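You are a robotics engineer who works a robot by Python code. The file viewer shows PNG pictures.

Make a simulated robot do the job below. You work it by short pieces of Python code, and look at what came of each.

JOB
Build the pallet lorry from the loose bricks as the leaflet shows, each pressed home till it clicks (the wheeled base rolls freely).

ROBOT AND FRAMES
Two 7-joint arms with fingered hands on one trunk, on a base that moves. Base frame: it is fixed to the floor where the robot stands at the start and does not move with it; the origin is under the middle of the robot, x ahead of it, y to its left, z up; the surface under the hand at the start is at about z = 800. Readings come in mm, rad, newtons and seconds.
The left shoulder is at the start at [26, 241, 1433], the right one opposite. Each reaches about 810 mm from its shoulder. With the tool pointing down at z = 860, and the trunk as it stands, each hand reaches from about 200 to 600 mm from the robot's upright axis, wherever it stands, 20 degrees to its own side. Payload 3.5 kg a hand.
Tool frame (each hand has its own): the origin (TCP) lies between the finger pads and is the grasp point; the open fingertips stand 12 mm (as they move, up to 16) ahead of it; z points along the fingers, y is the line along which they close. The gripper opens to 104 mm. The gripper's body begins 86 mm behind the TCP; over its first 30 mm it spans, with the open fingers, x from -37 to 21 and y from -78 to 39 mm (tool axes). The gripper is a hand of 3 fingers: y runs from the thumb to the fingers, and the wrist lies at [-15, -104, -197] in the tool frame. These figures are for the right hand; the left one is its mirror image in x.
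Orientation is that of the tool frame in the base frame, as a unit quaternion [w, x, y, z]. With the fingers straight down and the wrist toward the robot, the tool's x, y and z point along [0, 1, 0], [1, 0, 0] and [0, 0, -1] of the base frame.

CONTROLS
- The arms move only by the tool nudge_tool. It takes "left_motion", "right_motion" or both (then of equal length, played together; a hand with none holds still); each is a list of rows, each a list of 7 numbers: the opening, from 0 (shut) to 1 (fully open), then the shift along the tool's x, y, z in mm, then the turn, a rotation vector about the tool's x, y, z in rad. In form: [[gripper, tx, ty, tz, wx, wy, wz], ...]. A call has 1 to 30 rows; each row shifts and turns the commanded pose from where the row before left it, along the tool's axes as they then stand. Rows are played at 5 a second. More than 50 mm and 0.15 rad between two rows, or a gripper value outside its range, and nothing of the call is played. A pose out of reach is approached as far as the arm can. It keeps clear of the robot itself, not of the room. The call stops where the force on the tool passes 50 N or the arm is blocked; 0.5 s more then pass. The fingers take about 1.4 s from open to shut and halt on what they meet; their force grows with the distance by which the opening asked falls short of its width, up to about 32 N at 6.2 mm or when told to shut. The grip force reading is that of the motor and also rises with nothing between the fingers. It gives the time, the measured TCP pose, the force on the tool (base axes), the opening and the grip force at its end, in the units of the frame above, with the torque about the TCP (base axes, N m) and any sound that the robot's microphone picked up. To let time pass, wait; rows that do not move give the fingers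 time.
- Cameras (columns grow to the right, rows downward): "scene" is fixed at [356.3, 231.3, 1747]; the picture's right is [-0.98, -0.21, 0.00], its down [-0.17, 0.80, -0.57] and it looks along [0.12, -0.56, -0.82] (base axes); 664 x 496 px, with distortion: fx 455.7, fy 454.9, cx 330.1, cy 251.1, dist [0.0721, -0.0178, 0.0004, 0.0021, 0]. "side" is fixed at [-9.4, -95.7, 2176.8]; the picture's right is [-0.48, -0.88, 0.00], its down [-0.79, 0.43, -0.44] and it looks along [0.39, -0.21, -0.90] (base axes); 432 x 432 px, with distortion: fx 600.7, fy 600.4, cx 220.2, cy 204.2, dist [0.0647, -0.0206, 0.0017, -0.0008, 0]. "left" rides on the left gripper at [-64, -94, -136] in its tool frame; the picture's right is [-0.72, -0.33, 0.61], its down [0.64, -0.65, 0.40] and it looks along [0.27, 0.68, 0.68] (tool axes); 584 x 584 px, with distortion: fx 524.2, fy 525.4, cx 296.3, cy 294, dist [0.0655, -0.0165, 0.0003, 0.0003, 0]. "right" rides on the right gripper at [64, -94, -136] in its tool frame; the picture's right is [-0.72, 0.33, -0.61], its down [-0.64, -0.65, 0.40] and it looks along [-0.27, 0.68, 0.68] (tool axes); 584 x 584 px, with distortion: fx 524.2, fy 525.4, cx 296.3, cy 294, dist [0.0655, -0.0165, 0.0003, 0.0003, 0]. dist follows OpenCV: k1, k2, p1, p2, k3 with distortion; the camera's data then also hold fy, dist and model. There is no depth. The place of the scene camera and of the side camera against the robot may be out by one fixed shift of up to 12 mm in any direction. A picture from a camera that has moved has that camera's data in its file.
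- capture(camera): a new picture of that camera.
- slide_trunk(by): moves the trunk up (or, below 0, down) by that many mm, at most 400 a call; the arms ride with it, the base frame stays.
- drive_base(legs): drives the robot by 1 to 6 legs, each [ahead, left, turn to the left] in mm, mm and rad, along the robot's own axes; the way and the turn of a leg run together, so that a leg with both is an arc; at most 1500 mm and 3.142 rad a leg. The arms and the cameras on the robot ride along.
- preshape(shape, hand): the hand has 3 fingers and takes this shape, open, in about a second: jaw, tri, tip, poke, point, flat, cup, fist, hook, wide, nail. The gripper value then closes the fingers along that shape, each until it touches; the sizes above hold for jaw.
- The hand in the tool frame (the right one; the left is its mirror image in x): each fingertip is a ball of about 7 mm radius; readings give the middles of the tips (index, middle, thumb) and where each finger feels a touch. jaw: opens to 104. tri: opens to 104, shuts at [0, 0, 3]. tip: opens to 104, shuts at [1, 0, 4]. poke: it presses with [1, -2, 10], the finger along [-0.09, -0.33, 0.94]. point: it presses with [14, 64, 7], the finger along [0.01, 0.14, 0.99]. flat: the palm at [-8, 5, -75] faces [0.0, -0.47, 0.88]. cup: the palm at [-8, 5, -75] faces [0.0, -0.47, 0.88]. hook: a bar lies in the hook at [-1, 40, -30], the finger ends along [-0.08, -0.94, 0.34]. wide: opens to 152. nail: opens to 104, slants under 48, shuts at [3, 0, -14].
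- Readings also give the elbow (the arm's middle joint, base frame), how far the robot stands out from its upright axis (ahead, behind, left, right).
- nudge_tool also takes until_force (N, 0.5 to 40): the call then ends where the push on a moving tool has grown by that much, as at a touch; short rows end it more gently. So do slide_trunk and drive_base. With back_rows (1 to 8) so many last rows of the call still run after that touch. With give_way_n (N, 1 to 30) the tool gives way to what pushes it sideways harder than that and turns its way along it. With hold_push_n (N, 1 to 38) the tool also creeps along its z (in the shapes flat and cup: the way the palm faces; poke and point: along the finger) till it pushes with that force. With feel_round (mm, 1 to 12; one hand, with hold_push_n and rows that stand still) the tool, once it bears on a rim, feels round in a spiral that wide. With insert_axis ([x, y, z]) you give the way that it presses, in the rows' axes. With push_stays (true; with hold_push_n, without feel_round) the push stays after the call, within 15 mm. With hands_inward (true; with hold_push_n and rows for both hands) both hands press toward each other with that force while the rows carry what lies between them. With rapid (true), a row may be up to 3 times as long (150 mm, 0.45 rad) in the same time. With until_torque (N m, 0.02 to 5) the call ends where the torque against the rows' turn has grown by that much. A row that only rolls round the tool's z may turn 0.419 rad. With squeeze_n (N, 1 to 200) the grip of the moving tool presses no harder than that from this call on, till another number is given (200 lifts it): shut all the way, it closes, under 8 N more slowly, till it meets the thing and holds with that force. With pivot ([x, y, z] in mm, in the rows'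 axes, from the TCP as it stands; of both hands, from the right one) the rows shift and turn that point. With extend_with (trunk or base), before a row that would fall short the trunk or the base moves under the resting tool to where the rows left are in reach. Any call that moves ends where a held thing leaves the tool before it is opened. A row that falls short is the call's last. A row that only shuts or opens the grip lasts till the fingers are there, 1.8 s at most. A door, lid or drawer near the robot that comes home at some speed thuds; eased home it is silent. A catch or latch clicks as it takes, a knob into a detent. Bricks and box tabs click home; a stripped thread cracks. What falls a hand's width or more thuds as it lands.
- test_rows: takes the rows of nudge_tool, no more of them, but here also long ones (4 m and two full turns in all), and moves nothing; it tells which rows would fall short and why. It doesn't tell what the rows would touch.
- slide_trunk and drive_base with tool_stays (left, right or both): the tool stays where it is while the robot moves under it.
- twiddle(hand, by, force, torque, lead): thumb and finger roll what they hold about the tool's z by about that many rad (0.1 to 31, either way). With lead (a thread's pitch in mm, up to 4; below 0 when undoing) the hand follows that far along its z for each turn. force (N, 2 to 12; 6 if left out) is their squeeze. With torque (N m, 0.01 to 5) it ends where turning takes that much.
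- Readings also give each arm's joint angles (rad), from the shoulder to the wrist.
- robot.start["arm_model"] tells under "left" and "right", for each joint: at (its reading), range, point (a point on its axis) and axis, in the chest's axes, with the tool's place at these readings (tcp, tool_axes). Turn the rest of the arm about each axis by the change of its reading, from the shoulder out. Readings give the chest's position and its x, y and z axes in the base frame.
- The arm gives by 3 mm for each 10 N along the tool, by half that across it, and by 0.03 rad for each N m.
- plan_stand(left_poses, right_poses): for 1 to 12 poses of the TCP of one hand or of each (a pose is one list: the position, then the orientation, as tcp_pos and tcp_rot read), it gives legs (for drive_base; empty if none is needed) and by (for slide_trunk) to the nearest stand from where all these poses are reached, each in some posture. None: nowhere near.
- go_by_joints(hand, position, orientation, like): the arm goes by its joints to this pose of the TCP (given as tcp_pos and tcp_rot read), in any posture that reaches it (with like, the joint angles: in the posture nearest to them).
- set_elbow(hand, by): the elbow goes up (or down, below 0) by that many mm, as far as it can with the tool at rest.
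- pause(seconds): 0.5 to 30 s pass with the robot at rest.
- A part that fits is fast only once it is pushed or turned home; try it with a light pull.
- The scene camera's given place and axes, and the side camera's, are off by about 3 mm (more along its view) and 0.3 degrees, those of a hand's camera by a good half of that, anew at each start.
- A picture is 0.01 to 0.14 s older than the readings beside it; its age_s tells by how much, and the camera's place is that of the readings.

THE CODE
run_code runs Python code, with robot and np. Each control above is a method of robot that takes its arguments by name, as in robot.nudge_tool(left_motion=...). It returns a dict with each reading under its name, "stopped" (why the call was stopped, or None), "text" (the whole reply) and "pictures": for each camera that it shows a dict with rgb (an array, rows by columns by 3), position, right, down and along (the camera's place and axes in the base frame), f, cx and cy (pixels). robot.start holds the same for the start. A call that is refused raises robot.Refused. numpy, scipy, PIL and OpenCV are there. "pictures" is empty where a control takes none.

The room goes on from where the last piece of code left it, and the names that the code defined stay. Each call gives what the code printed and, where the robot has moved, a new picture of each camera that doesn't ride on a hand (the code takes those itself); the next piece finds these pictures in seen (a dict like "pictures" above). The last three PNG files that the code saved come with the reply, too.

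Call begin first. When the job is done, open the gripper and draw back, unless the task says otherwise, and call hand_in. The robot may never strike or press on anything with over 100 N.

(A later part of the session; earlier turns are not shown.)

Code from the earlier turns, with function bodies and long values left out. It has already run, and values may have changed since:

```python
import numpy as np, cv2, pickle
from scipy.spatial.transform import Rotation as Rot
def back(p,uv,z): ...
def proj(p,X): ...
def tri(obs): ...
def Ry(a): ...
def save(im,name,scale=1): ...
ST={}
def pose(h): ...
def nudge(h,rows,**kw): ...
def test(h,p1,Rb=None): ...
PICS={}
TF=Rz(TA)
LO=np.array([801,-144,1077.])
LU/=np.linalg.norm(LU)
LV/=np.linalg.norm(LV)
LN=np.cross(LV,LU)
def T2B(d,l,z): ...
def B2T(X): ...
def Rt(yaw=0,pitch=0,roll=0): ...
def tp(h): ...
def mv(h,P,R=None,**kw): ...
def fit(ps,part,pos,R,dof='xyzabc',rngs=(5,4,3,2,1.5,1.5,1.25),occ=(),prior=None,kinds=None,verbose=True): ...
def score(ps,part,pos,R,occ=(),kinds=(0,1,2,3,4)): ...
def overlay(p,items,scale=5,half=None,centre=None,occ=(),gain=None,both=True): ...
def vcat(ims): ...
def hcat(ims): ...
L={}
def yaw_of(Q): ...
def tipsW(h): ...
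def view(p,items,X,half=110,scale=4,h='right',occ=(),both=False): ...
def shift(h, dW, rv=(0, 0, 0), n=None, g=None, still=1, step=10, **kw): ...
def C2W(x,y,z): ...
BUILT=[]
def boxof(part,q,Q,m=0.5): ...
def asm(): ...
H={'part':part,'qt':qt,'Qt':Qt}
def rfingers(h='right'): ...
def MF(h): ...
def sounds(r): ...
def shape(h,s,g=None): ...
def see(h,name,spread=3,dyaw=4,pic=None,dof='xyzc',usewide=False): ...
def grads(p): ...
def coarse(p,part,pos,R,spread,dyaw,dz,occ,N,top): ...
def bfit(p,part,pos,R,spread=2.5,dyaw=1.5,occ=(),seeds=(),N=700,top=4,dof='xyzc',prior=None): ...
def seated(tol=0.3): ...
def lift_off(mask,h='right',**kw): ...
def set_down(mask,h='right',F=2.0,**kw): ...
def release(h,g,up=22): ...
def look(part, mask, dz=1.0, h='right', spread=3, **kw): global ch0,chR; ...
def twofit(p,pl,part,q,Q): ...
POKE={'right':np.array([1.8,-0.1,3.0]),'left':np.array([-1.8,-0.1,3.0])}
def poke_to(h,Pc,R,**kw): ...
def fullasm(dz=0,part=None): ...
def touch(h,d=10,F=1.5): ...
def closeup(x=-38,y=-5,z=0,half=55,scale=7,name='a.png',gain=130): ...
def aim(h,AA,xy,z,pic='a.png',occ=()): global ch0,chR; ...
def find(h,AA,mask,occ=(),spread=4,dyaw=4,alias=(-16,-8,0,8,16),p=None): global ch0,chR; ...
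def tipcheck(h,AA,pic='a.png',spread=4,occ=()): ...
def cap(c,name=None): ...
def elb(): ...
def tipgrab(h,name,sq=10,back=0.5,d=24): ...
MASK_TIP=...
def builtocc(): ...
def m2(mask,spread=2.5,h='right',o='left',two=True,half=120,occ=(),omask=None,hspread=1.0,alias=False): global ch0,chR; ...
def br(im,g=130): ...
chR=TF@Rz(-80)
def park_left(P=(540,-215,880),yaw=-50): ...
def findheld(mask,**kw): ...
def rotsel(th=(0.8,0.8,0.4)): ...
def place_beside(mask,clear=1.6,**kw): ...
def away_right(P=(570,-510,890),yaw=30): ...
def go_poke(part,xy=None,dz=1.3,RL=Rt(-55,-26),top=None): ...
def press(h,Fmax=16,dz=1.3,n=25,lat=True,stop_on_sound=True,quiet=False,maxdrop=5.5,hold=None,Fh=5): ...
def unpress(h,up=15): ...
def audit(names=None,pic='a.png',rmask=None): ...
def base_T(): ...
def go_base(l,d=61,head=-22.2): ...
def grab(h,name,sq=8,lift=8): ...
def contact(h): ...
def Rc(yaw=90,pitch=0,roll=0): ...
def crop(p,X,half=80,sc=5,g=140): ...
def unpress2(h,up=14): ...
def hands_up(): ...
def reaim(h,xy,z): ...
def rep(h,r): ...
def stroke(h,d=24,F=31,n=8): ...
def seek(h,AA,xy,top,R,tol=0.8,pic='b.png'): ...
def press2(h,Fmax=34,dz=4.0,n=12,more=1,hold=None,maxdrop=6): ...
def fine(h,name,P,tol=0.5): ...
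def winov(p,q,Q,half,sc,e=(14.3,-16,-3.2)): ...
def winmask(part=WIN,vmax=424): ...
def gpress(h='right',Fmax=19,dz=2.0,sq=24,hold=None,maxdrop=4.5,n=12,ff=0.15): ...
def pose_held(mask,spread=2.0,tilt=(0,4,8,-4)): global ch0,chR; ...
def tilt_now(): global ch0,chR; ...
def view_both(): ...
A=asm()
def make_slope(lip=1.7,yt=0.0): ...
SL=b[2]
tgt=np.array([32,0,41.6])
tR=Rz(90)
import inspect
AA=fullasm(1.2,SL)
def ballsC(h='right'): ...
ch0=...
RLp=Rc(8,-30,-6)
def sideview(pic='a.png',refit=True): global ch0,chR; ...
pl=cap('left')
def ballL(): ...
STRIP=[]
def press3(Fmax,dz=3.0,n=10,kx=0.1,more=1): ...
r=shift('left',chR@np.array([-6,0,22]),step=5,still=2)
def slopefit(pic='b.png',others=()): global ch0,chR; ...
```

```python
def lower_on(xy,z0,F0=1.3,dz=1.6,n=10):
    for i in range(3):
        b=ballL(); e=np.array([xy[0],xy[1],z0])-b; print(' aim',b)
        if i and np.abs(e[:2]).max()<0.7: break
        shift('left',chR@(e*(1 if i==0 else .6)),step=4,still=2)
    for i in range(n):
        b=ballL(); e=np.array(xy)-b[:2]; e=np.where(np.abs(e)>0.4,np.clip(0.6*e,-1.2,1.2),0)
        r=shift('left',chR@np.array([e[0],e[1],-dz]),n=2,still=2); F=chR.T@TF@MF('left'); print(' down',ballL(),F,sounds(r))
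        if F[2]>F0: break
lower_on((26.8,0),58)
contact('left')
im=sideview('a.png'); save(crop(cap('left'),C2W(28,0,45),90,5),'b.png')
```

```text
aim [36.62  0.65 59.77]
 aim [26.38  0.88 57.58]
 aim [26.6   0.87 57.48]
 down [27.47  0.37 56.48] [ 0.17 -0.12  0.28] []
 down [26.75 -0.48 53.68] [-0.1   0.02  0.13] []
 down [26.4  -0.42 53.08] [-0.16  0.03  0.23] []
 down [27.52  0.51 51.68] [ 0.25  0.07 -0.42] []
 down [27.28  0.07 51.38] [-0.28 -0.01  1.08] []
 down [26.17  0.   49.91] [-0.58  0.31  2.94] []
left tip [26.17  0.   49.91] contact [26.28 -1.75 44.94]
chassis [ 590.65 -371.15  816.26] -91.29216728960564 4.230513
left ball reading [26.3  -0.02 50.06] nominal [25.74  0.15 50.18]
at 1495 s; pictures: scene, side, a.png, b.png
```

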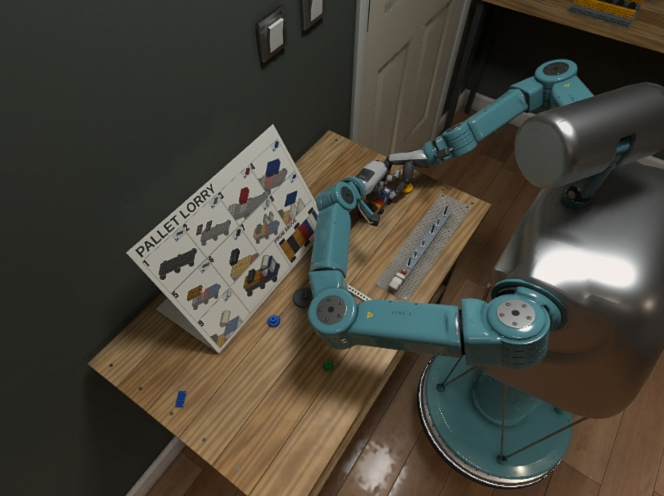

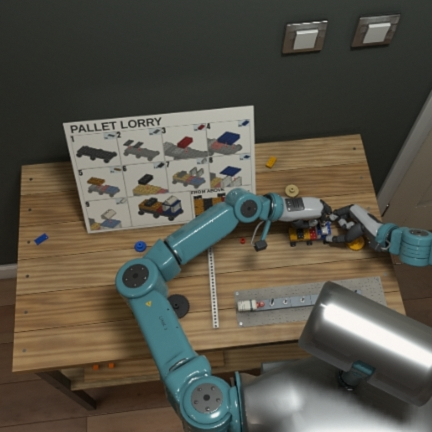

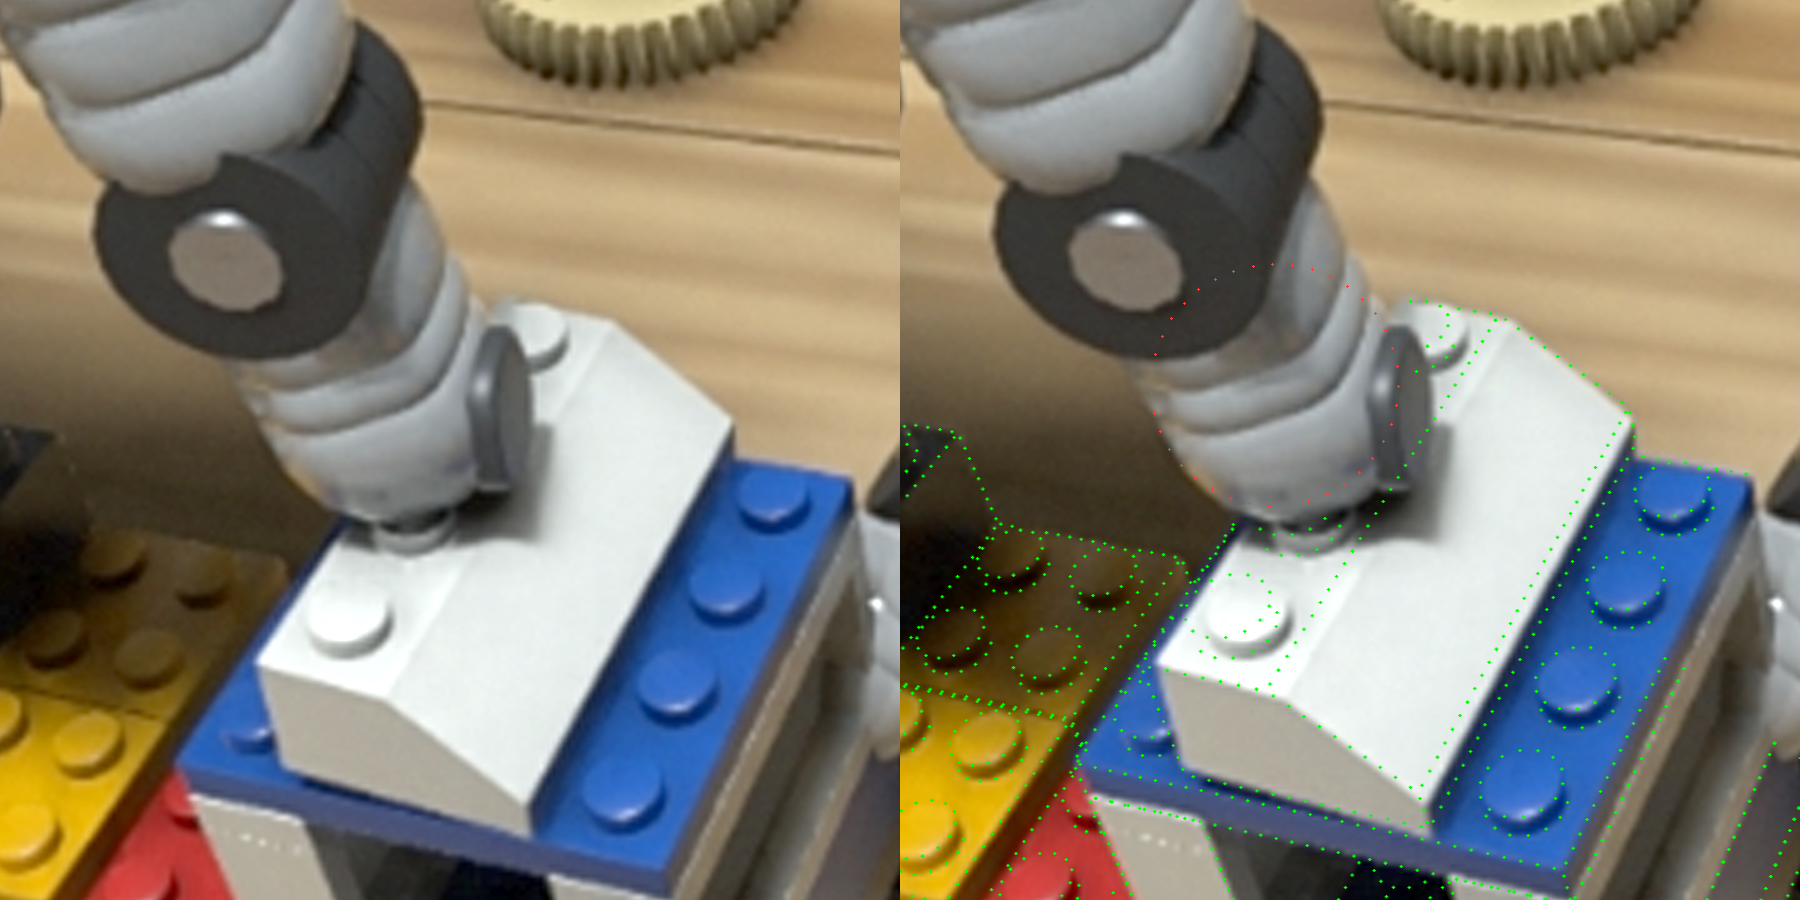

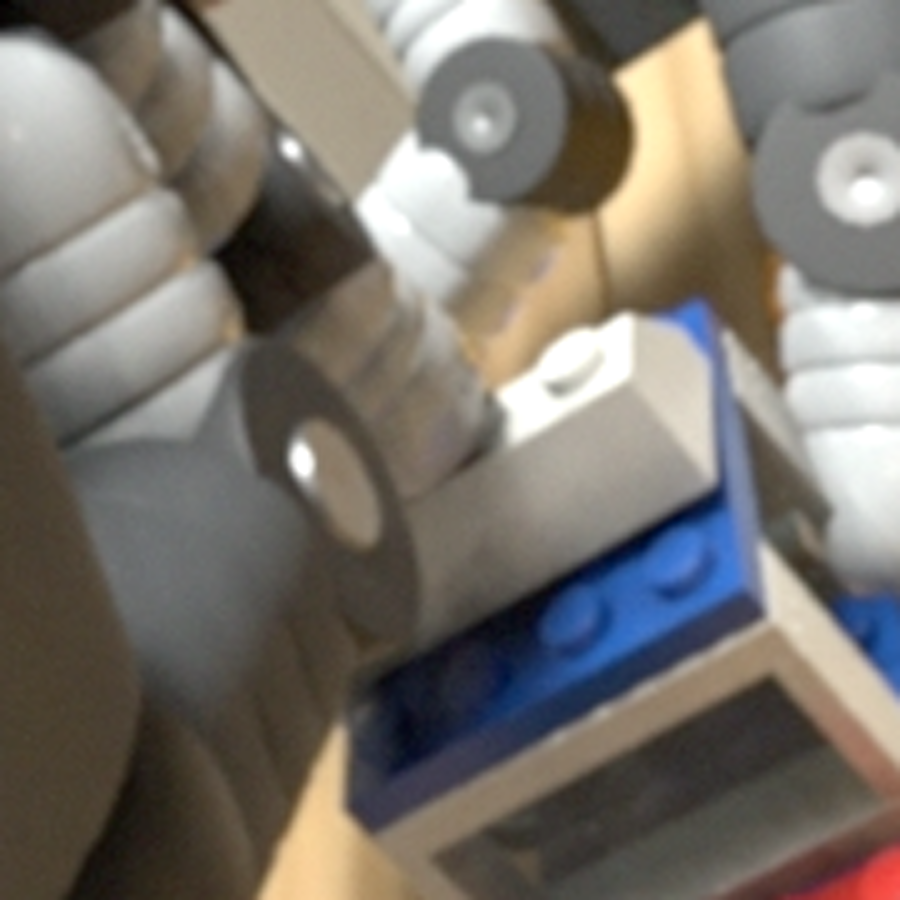

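```python
STRIP=[]
def press4(Fmax,xt=27.3,dz=2.5,n=10,more=1):
    h='left'; heard=[]; F=MF(h); Fp=F[2]; after=0; b=ballL()
    for i in range(n):
        Fc=chR.T@TF@F
        step=min(dz,max(1.2,(Fmax+1.0-F[2])/1.6))
        ex=xt-b[0]
        d=chR@np.array([np.clip(ex*0.5,-1.2,0.6) if abs(ex)>1.0 else 0,np.clip(Fc[1]/6,-.7,.7) if abs(Fc[1])>1.2 else 0,-step])
        r=shift(h,d,n=3,still=2); F=MF(h); s=sounds(r); heard+=s; b=ballL()
        t,R=pose(h); tc=(ST.get(h+'_touch') or [None])[0]
        print(' t',ST['t'],'F',chR.T@TF@F,'R',chR.T@TF@MF('right'),'ball',b,'tool',ST[h+'_fingertips'][0],'c-b',None if tc is None else chR.T@(t+R@np.array(tc)-tipsW(h)[0]),s,r['stopped'] or '')
        STRIP.append(crop(cap('right'),C2W(30,0,42),75,3))
        if r['stopped'] or F[2]>Fmax or any('pop' in x for x in s): break
        if heard:
            if after>=more: break
            after+=1
        if (F[2]<Fp-3 and not s) or ST[h+'_fingertips'][0][1]<-7 or not 23<b[0]<31.5: print('SLIP?'); break
        Fp=F[2]
    return heard
hd=press4(29); print(hd)
idx=np.linspace(0,len(STRIP)-1,4).round().astype(int)
save(hcat([STRIP[i] for i in idx]),'a.png'); sideview('b.png');
```

```text
t 1496.2 F [-0.48  0.91  5.1 ] R [ 0.76 -0.28  1.72] ball [26.26 -0.91 48.32] tool [-2.0, 0.3, 3.4] c-b [ 1.07 -0.02 -4.37] [] 
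 t 1497.5 F [-1.71  0.35  8.7 ] R [1.61 0.03 1.21] ball [28.7  0.5 47.1] tool [-1.2, 2.2, 3.3] c-b [ 0.42 -1.09 -4.6 ] [] 
 t 1498.9 F [-1.42 -1.07 11.62] R [1.91 0.71 1.09] ball [26.13  0.29 47.58] tool [-2.0, 1.3, 3.0] c-b [ 1.79  2.28 -4.05] [] 
 t 1500.0 F [-1.75 -1.1  15.19] R [1.66 0.83 0.7 ] ball [26.03  0.25 47.17] tool [-2.0, 1.3, 3.0] c-b [ 2.25  2.31 -3.07] [] 
 t 1501.4 F [-2.67 -0.92 18.37] R [2.94 0.82 1.21] ball [26.25 -0.96 45.39] tool [-2.0, 1.3, 3.0] c-b [ 2.52  1.94 -4.17] [] 
 t 1502.5 F [-3.12 -2.72 21.36] R [3.13 1.3  0.7 ] ball [26.51 -1.07 45.18] tool [-2.0, 1.3, 3.0] c-b [ 3.24  2.78 -4.35] ['heard: click'] 
 t 1503.7 F [-3.22 -2.84 25.34] R [3.44 1.36 0.78] ball [28.13 -0.93 44.24] tool [-1.7, 2.0, 4.4] c-b [ 2.58  3.15 -3.12] [] 
['heard: click']
chassis [ 590.94 -372.48  815.79] -91.45567577371561 2.9733517
left ball reading [26.81 -1.17 44.85] nominal [24.3  -1.45 44.96]
at 1504 s; pictures: scene, side, a.png, b.png
```

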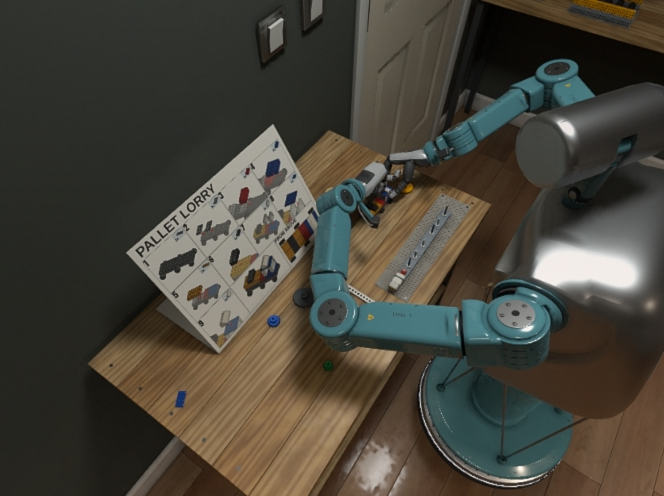

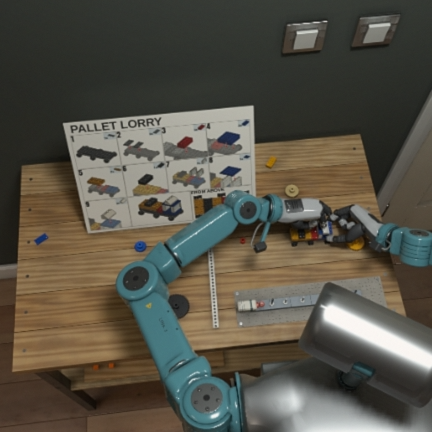

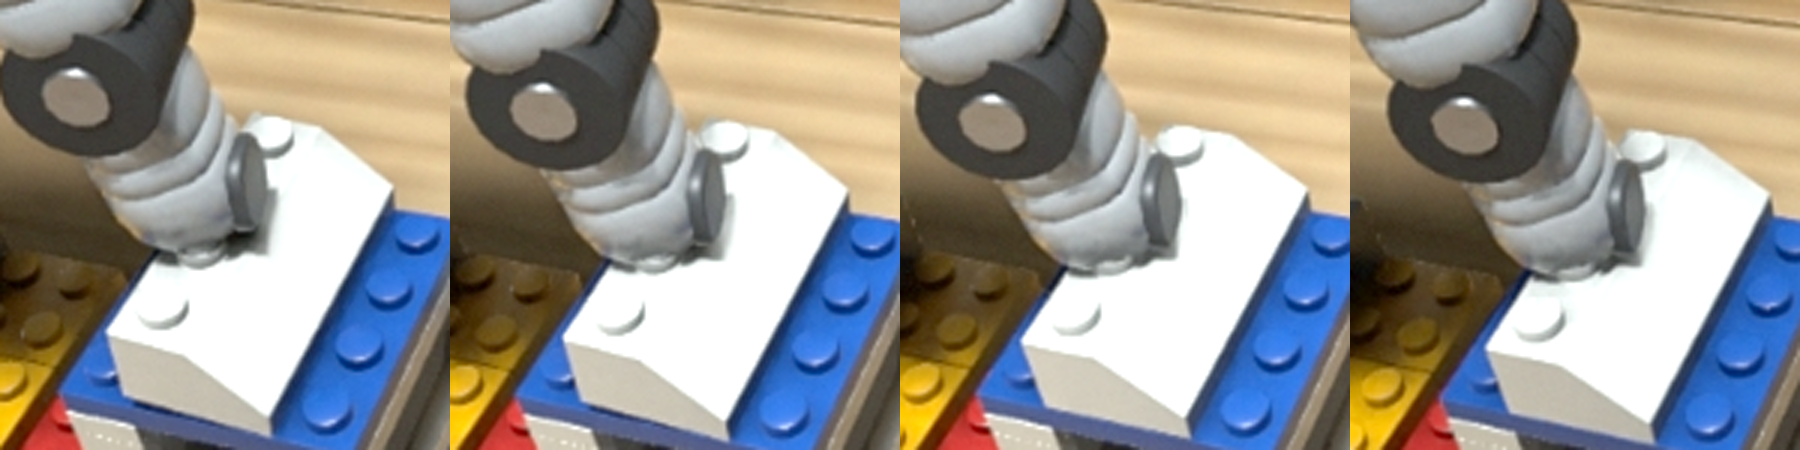

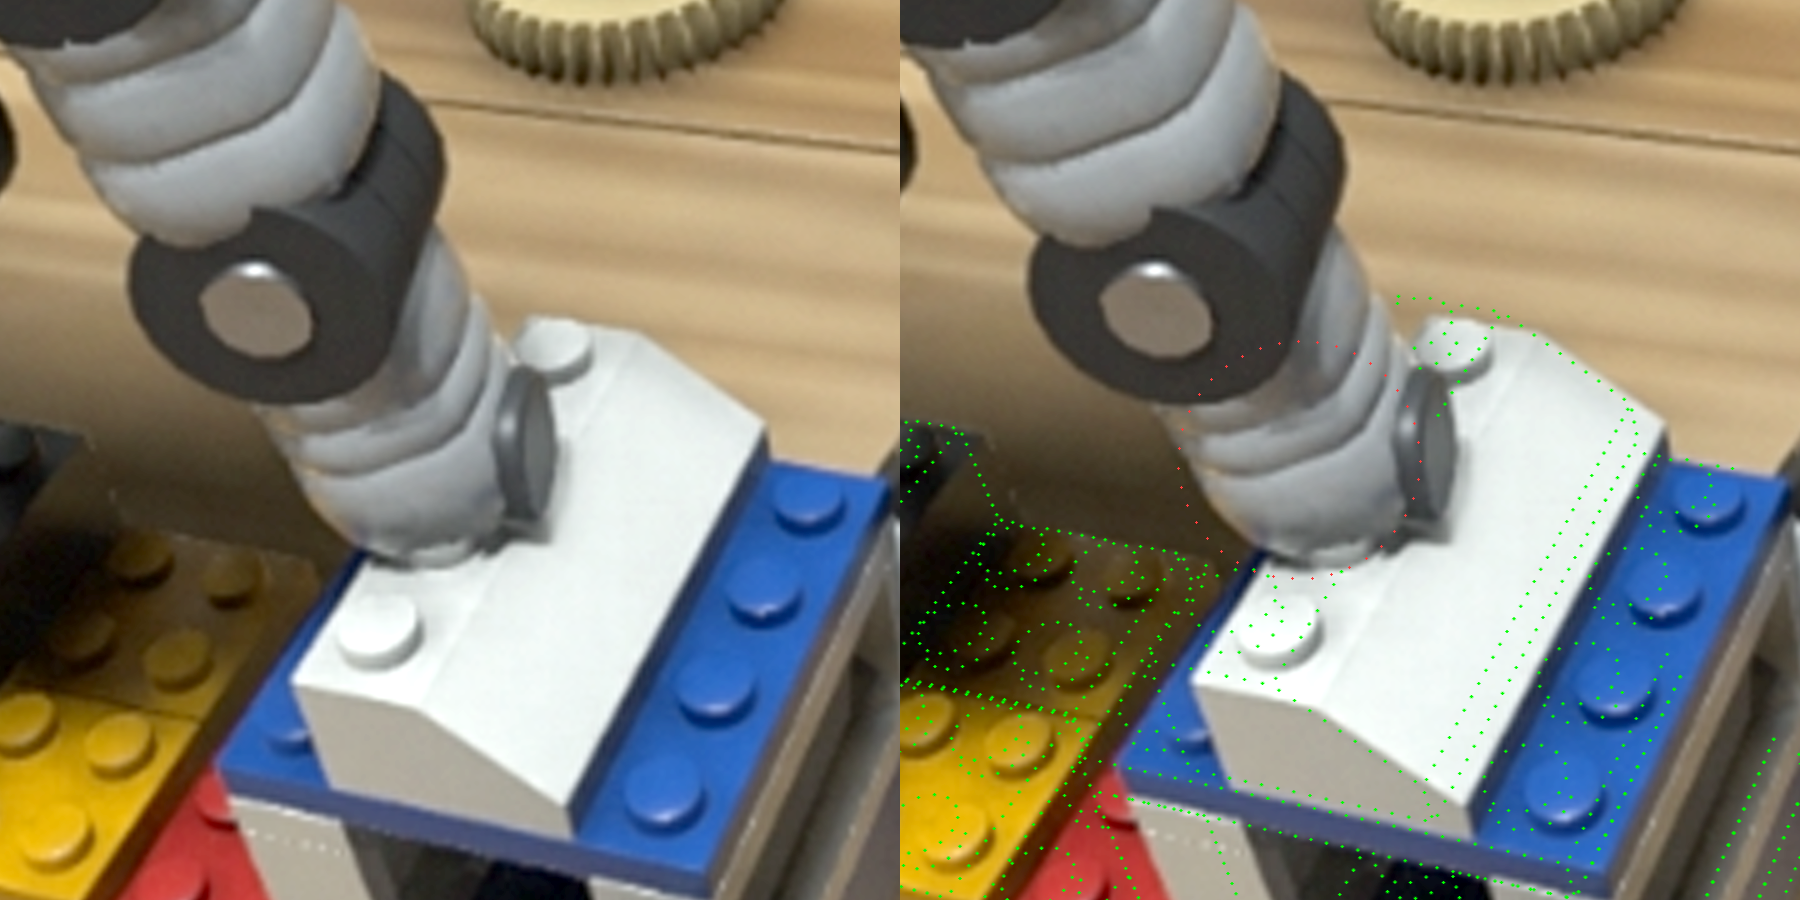

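```python
unpress2('left',22)
BUILT.append(('slope',SL,tgt.copy(),tR.copy())); A=asm(); AA=A
r=shift('left',chR@np.array([-30,0,35]),step=10,still=1); print(sounds(r),MF('right'))
p,c,Cq=find('right',A,MASK_TIP,spread=3,dyaw=2,alias=(0,)); print(ballsC())
save(overlay(p,[(A,c,Cq)],scale=3,half=150,gain=130),'a.png')
```

```text
off left [ 592.6  -396.91  888.3 ] [ 0.7   0.39 -0.1 ] []
[] [-1.8  -0.09  1.1 ]
  find [(0, 4.71)]
chassis T [ 591.76 -371.78  816.77] ypr [-91.79   0.     0.  ]
[[ 43.03  17.66  11.21]
 [ 95.31  -2.15  45.66]
 [ 42.8  -18.74  10.48]]
at 1507 s; pictures: scene, side, a.png
```

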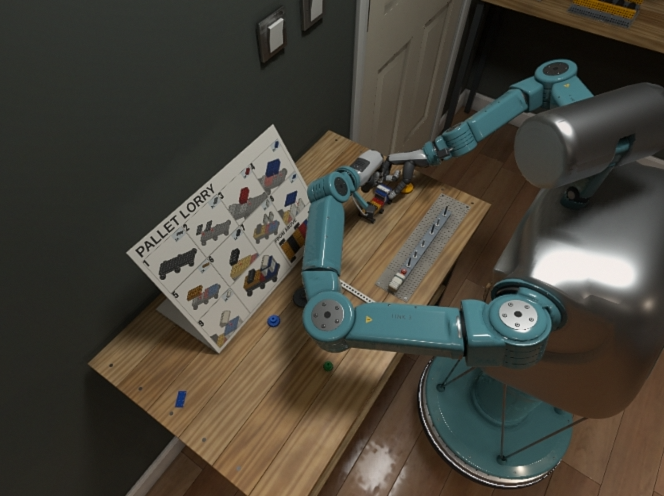

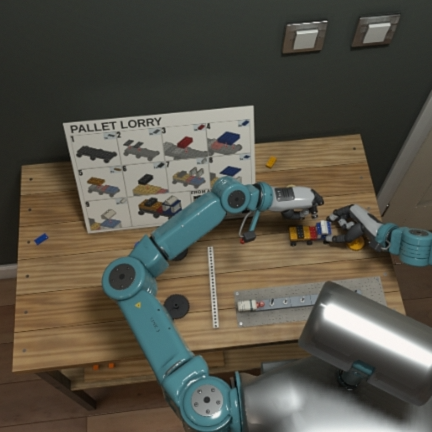

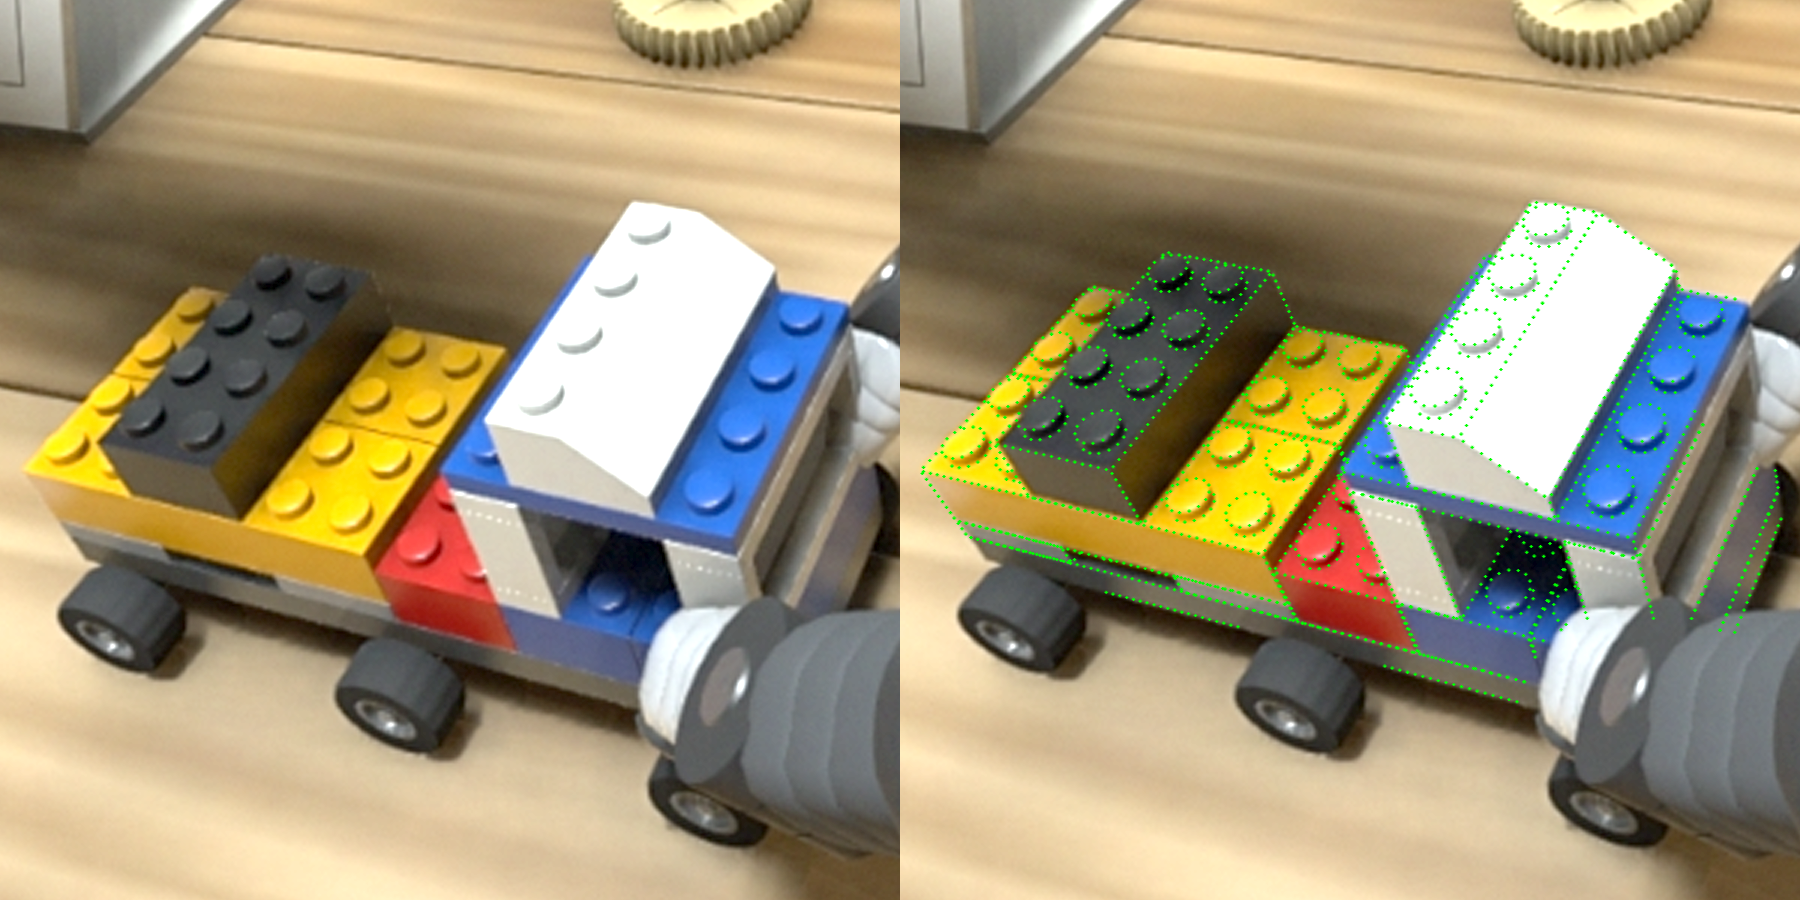

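```python
shift('right',TF@np.array([-0.4,0,0.2]),n=2,still=2); print(MF('right'))
r=nudge('right',[[0.34,0,0,0,0,0,0]]*3); print(sounds(r),ST['right_grip_width'])
r=nudge('right',[[0.5,0,0,0,0,0,0]]*2); print(sounds(r),ST['right_grip_width'])
r=shift('right',chR@np.array([22,0,28]),step=6); print(sounds(r))
r=shift('right',chR@np.array([20,0,60]),step=15); print(sounds(r))
hands_up()
s1=cap('side'); s0=robot.start['pictures']['side']; c1=cap('scene'); c0_=robot.start['pictures']['scene']
X=T2B(590,-270,805)
def crop0(p,ref,X,half,sc):
    q=dict(ref); q['rgb']=p['rgb']; return crop(q,X,half,sc)
save(hcat([crop0(s0,s1,X,75,6),crop(s1,X,75,6)]),'a.png')
save(hcat([crop0(c0_,c1,X,75,6),crop(c1,X,75,6)]),'b.png')
print(list(PICS))
```

```text
[-0.29 -0.03  0.5 ]
[] 36.4
[] 50.7
[]
[]
['start_left', 'start_right', 'leaf1', 'leaf2', 'leaf3', 'cal0', 'cal1', 'cal2', 'cal3', 'cal4', 'calb0', 'calb1', 'calb2', 'calb3', 'calb4', 'calb5', 'calb6', 'call0', 'call1', 'call3', 'call4', 'call5', 'call6', 'tips_poke', 'tips_nail', 'tips_tip', 'slipR', 'slipL']
at 1520 s; pictures: scene, side, a.png, b.png
```

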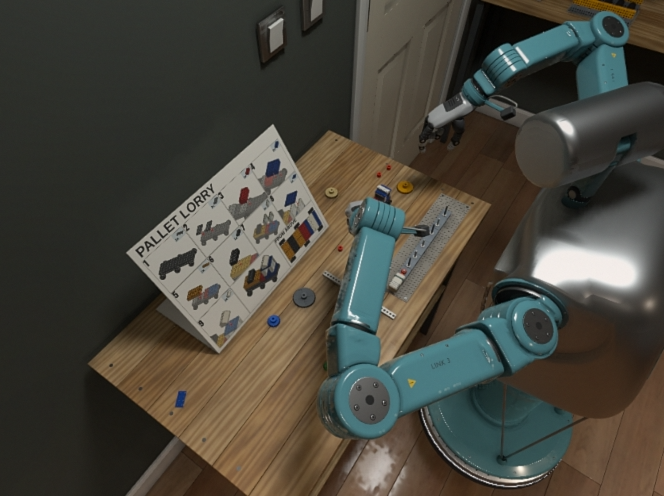

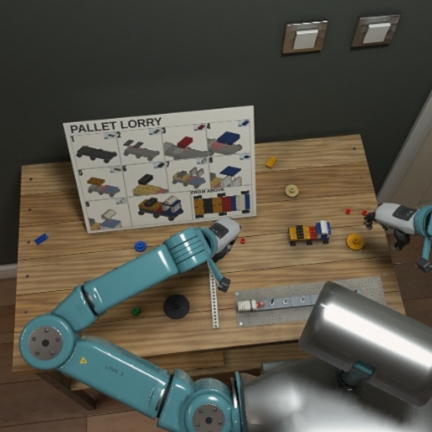

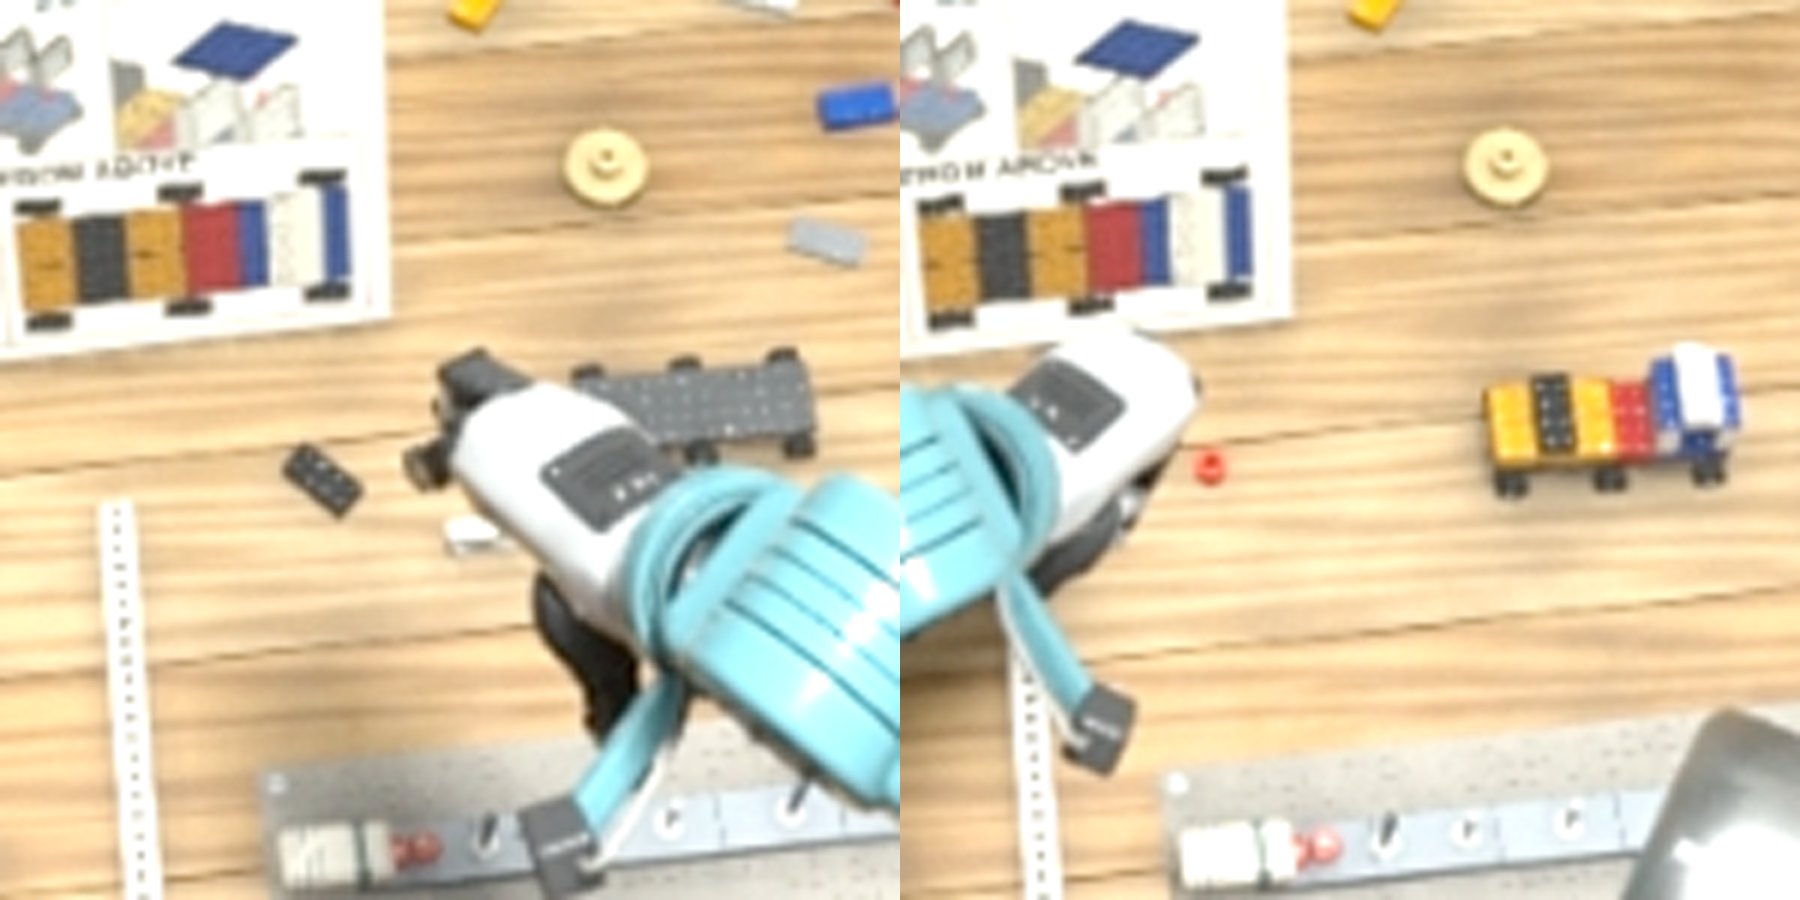

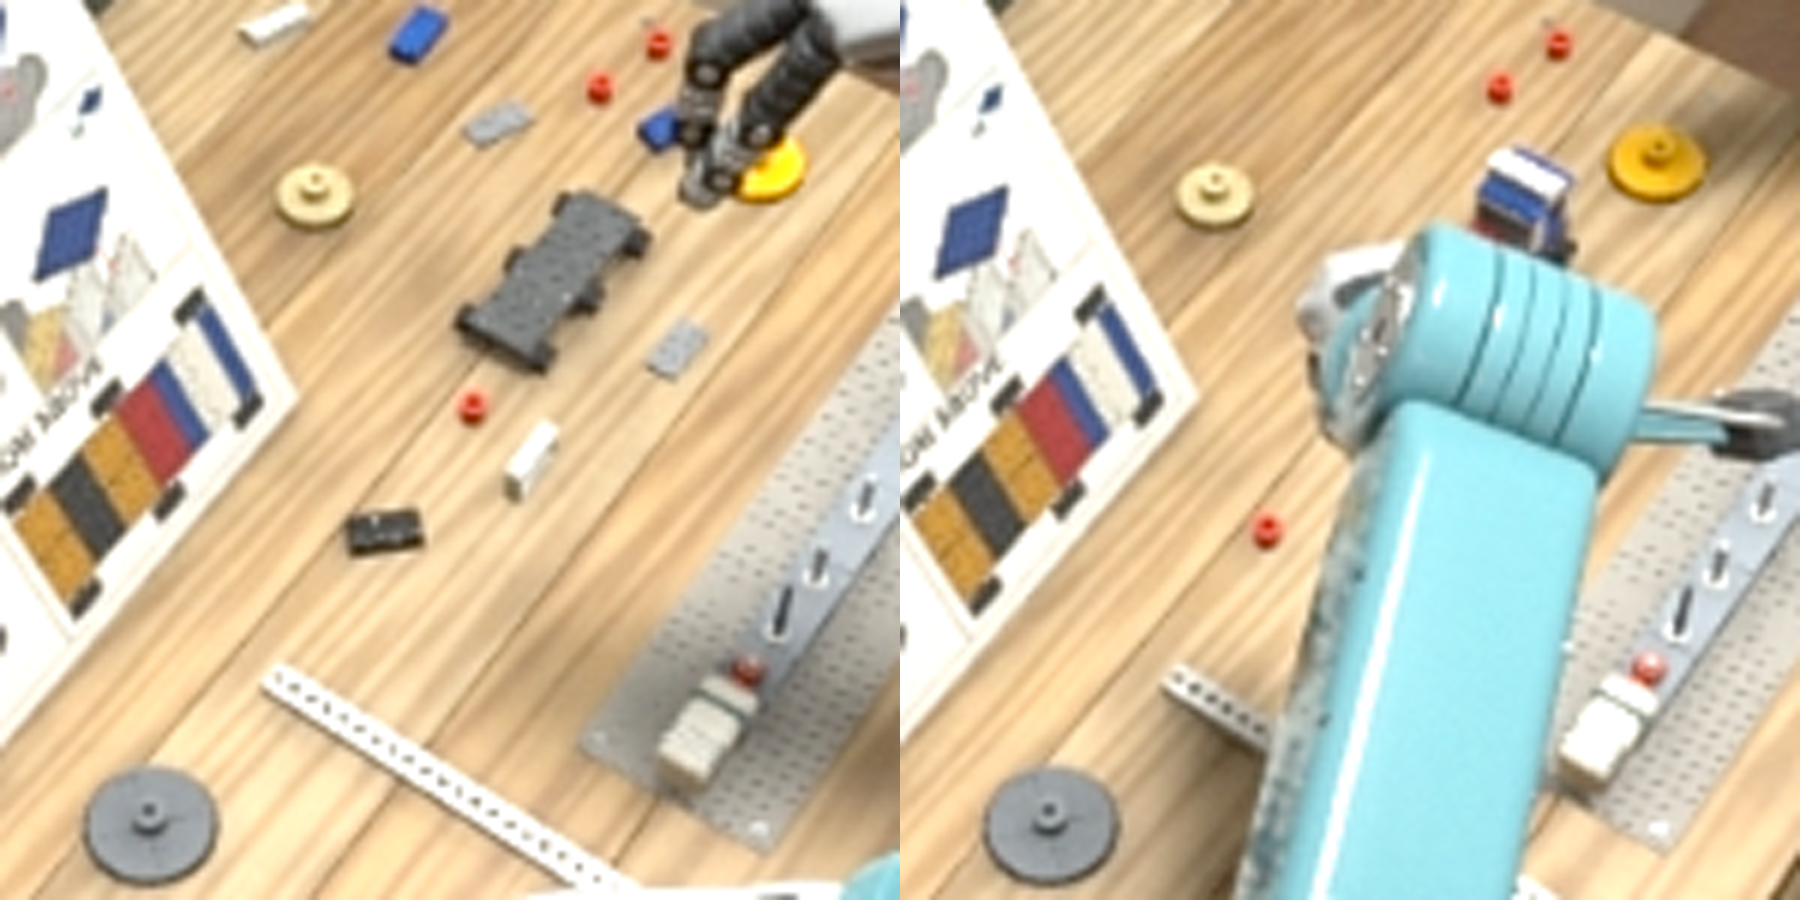

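```python
u0=proj(c1,X).astype(int)-75
B0=back(c1,u0+np.array([472,408])/6-0.42,806); B1=back(c1,u0+np.array([367,530])/6-0.42,806)
print(B2T(B0),B2T(B1),np.linalg.norm(B0-B1))
ims=[]
for k,pp in PICS.items():
    try:
        uv=proj(pp,B0); dist=(B0-pp['position'])@pp['along']
        if dist>0 and 15<uv[0]<570 and 15<uv[1]<570:
            print(k,uv,round(dist)); im=crop(pp,B0,30,5); cv2.putText(im,k,(5,20),0,0.7,(0,0,0),2); ims.append((dist,im))
    except Exception as e: print(k,e)
ims.sort(key=lambda a:a[0]); ims=[i for d,i in ims][:12]
while len(ims)%6: ims.append(ims[0]*0)
save(vcat([hcat(ims[i:i+6]) for i in range(0,len(ims),6)]),'a.png')
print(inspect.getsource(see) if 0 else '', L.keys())
```

```text
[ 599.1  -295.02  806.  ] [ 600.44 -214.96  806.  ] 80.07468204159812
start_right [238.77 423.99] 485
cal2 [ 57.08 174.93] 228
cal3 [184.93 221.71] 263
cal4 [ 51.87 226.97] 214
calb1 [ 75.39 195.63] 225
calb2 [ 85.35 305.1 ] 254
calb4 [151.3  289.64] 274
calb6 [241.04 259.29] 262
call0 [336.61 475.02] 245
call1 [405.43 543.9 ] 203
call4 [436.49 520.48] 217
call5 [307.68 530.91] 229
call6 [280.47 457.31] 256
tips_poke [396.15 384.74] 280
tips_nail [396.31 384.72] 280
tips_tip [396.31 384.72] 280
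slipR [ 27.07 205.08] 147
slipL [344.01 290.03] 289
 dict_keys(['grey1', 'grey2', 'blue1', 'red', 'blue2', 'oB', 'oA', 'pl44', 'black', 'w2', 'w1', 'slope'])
at 1520 s; pictures: a.png
```

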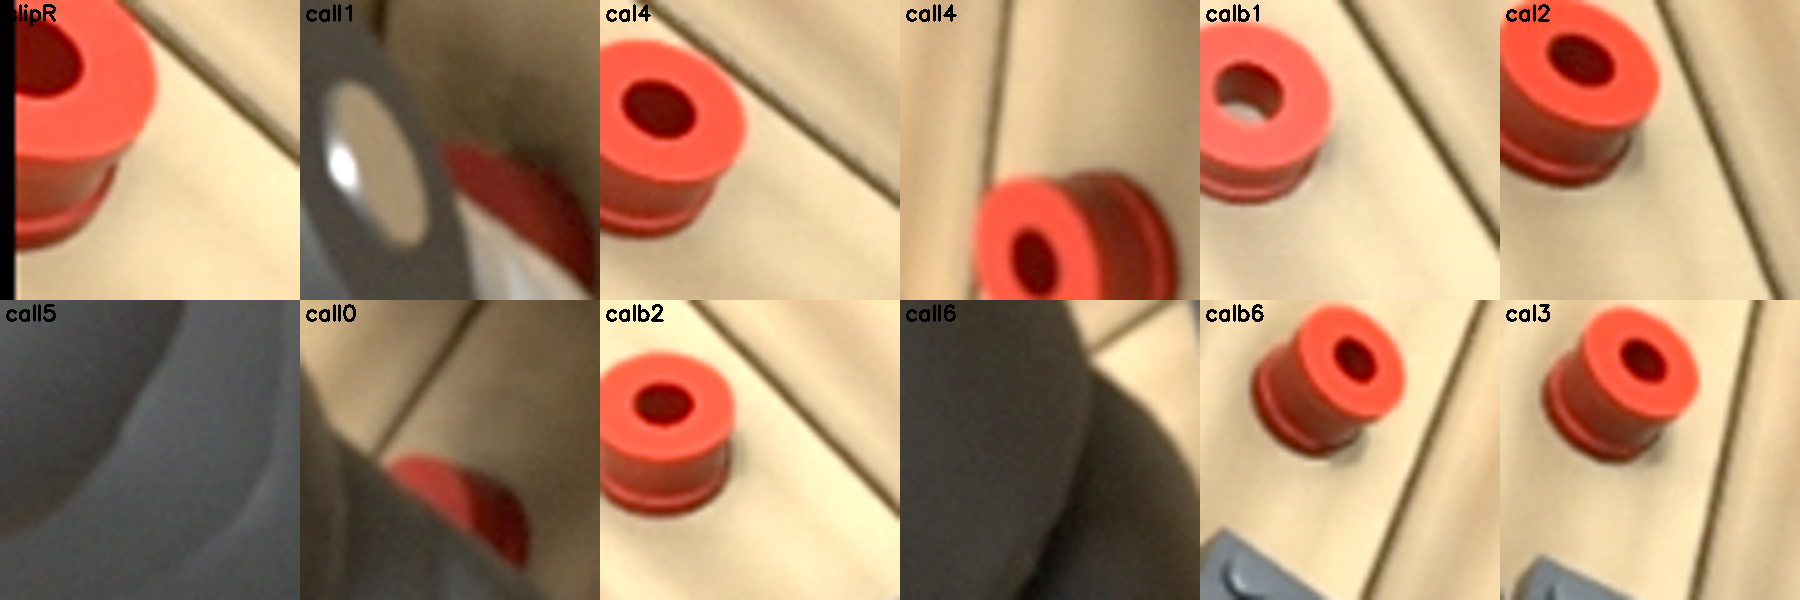

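```python
print('leaflet',B2T(LO),TF.T@LU,TF.T@LV,TF.T@LN)
# old place from the hand-camera pictures
def bushtop(pp,guess,half=45):
    u,v=proj(pp,guess).astype(int); im=pp['rgb'].astype(float)
    x0,y0=max(u-half,0),max(v-half,0); w=im[y0:v+half,x0:u+half]
    red=(w[...,0]>1.9*w[...,1])&(w[...,0]>1.9*w[...,2])
    top=red&(w[...,0]>0.8*np.percentile(w[...,0][red],90))
    cs,_=cv2.findContours(top.astype(np.uint8),cv2.RETR_EXTERNAL,cv2.CHAIN_APPROX_NONE); c_=max(cs,key=cv2.contourArea)
    e=cv2.fitEllipse(c_); return np.array(e[0])+[x0,y0],e[1]
obs=[]
for k in ('cal2','cal3','cal4','calb1','calb2','calb6'):
    uv,ax=bushtop(PICS[k],T2B(591,-291,811)); obs.append((PICS[k],uv)); print(k,uv,ax,max(ax)*((T2B(591,-291,811)-PICS[k]['position'])@PICS[k]['along'])/524.5)
o=tri(obs); print(o); BH=o[0] if isinstance(o,tuple) else o; print(B2T(BH))
for yaw in (-20,-35,-50):
    R=Rt(yaw); P=T2B(592,-211,812)
    pts=np.array([[x,y,z] for x in(-24,28) for y,z in((30,0),(48,-30),(55,-60),(45,-100),(39,-129))],float)
    print(yaw,np.abs((P+pts@R.T-LO)@LN).min(),np.sign((P+pts@R.T-LO)@LN).sum(),test('left',P,R)[:25],test('left',T2B(590,-291,812),R)[:25])
```

```text
leaflet [ 796.03  169.33 1077.  ] [ 0.01 -1.    0.  ] [-0.48 -0.01 -0.88] [-0.88 -0.01  0.48]
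cal2 [ 42.37 155.51] (21.589616775512695, 33.503665924072266) 14.043894219563231
cal3 [181.98 202.65] (16.508914947509766, 25.319171905517578) 12.470487833132198
cal4 [ 32.09 217.41] (25.574480056762695, 35.73950958251953) 13.902428363196515
calb1 [ 53.87 183.2 ] (26.99698257446289, 33.67081069946289) 13.873042195269386
calb2 [ 66.95 295.37] (19.919231414794922, 28.482364654541016) 13.344866769518914
calb6 [241.25 240.51] (16.245180130004883, 24.210111618041992) 11.899633109212221
(array([ 440.74, -491.51,  810.44]), [array([-0.3, -0.1]), array([-0.1, -0.2]), array([-0.3,  0.3]), array([ 1.6, -0.3]), array([-0.2,  0.3]), array([-0. , -0.4])])
[ 593.78 -288.54  810.44]
-20 21.60766539098828 10.0 every row is in reach
lef every row is in reach
lef
-35 19.484091510138633 10.0 every row is in reach
lef every row is in reach
lef
-50 19.518908473276078 10.0 every row is in reach
lef every row is in reach
lef
at 1520 s; pictures: scene, side
```

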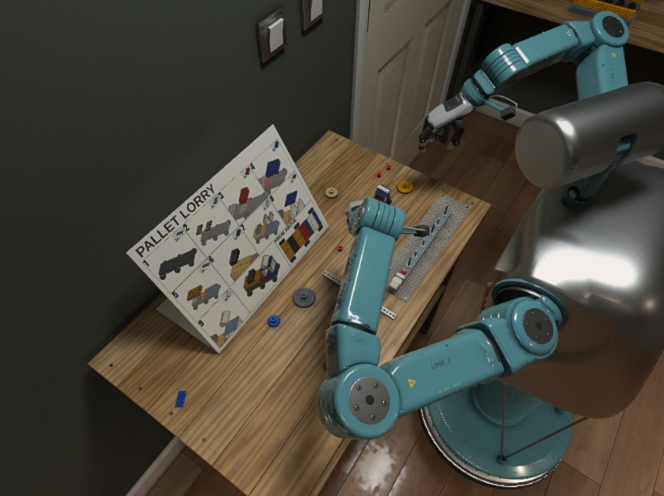

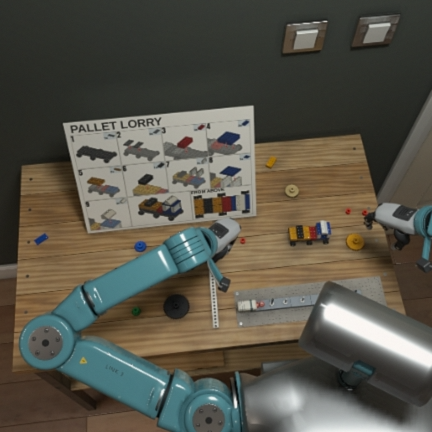

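```python
shape('left','tip',0.28); print(ST['left_fingertips'],ST['left_grip_width'])
RB=Rt(-35)
mv('left',(585,-205,900),RB,quiet=True)
mv('left',(594,-208.5,845),RB,step=12,quiet=True); elb()
pl=cap('left'); uv,ax=bushtop(pl,T2B(595,-208.5,810.4)); BN=back(pl,uv,810.4); print(B2T(BN),ax,tp('left'))
mv('right',(560,-330,900),Rt(35,-15),quiet=True)
p=cap('right'); uv2,ax2=bushtop(p,BN); print(B2T(back(p,uv2,810.4)),B2T(tri([(pl,uv),(p,uv2)])[0]))
save(hcat([br(pl['rgb'],130),br(p['rgb'],130)]),'a.png',1.4)
```

```text
[[0.1, 20.8, 3.9], [8.4, -4.6, -46.8], [0.4, -21.7, 2.8]] 28.5
elbows [ 402.34  116.67 1074.1 ] [ 314.61 -827.04 1132.2 ]
[ 596.95 -209.38  810.4 ] (26.10187339782715, 31.421897888183594) [ 594.24 -208.53  844.2 ]
[ 594.71 -208.49  810.4 ] [ 595.09 -209.1   811.43]
at 1528 s; pictures: scene, side, a.png
```

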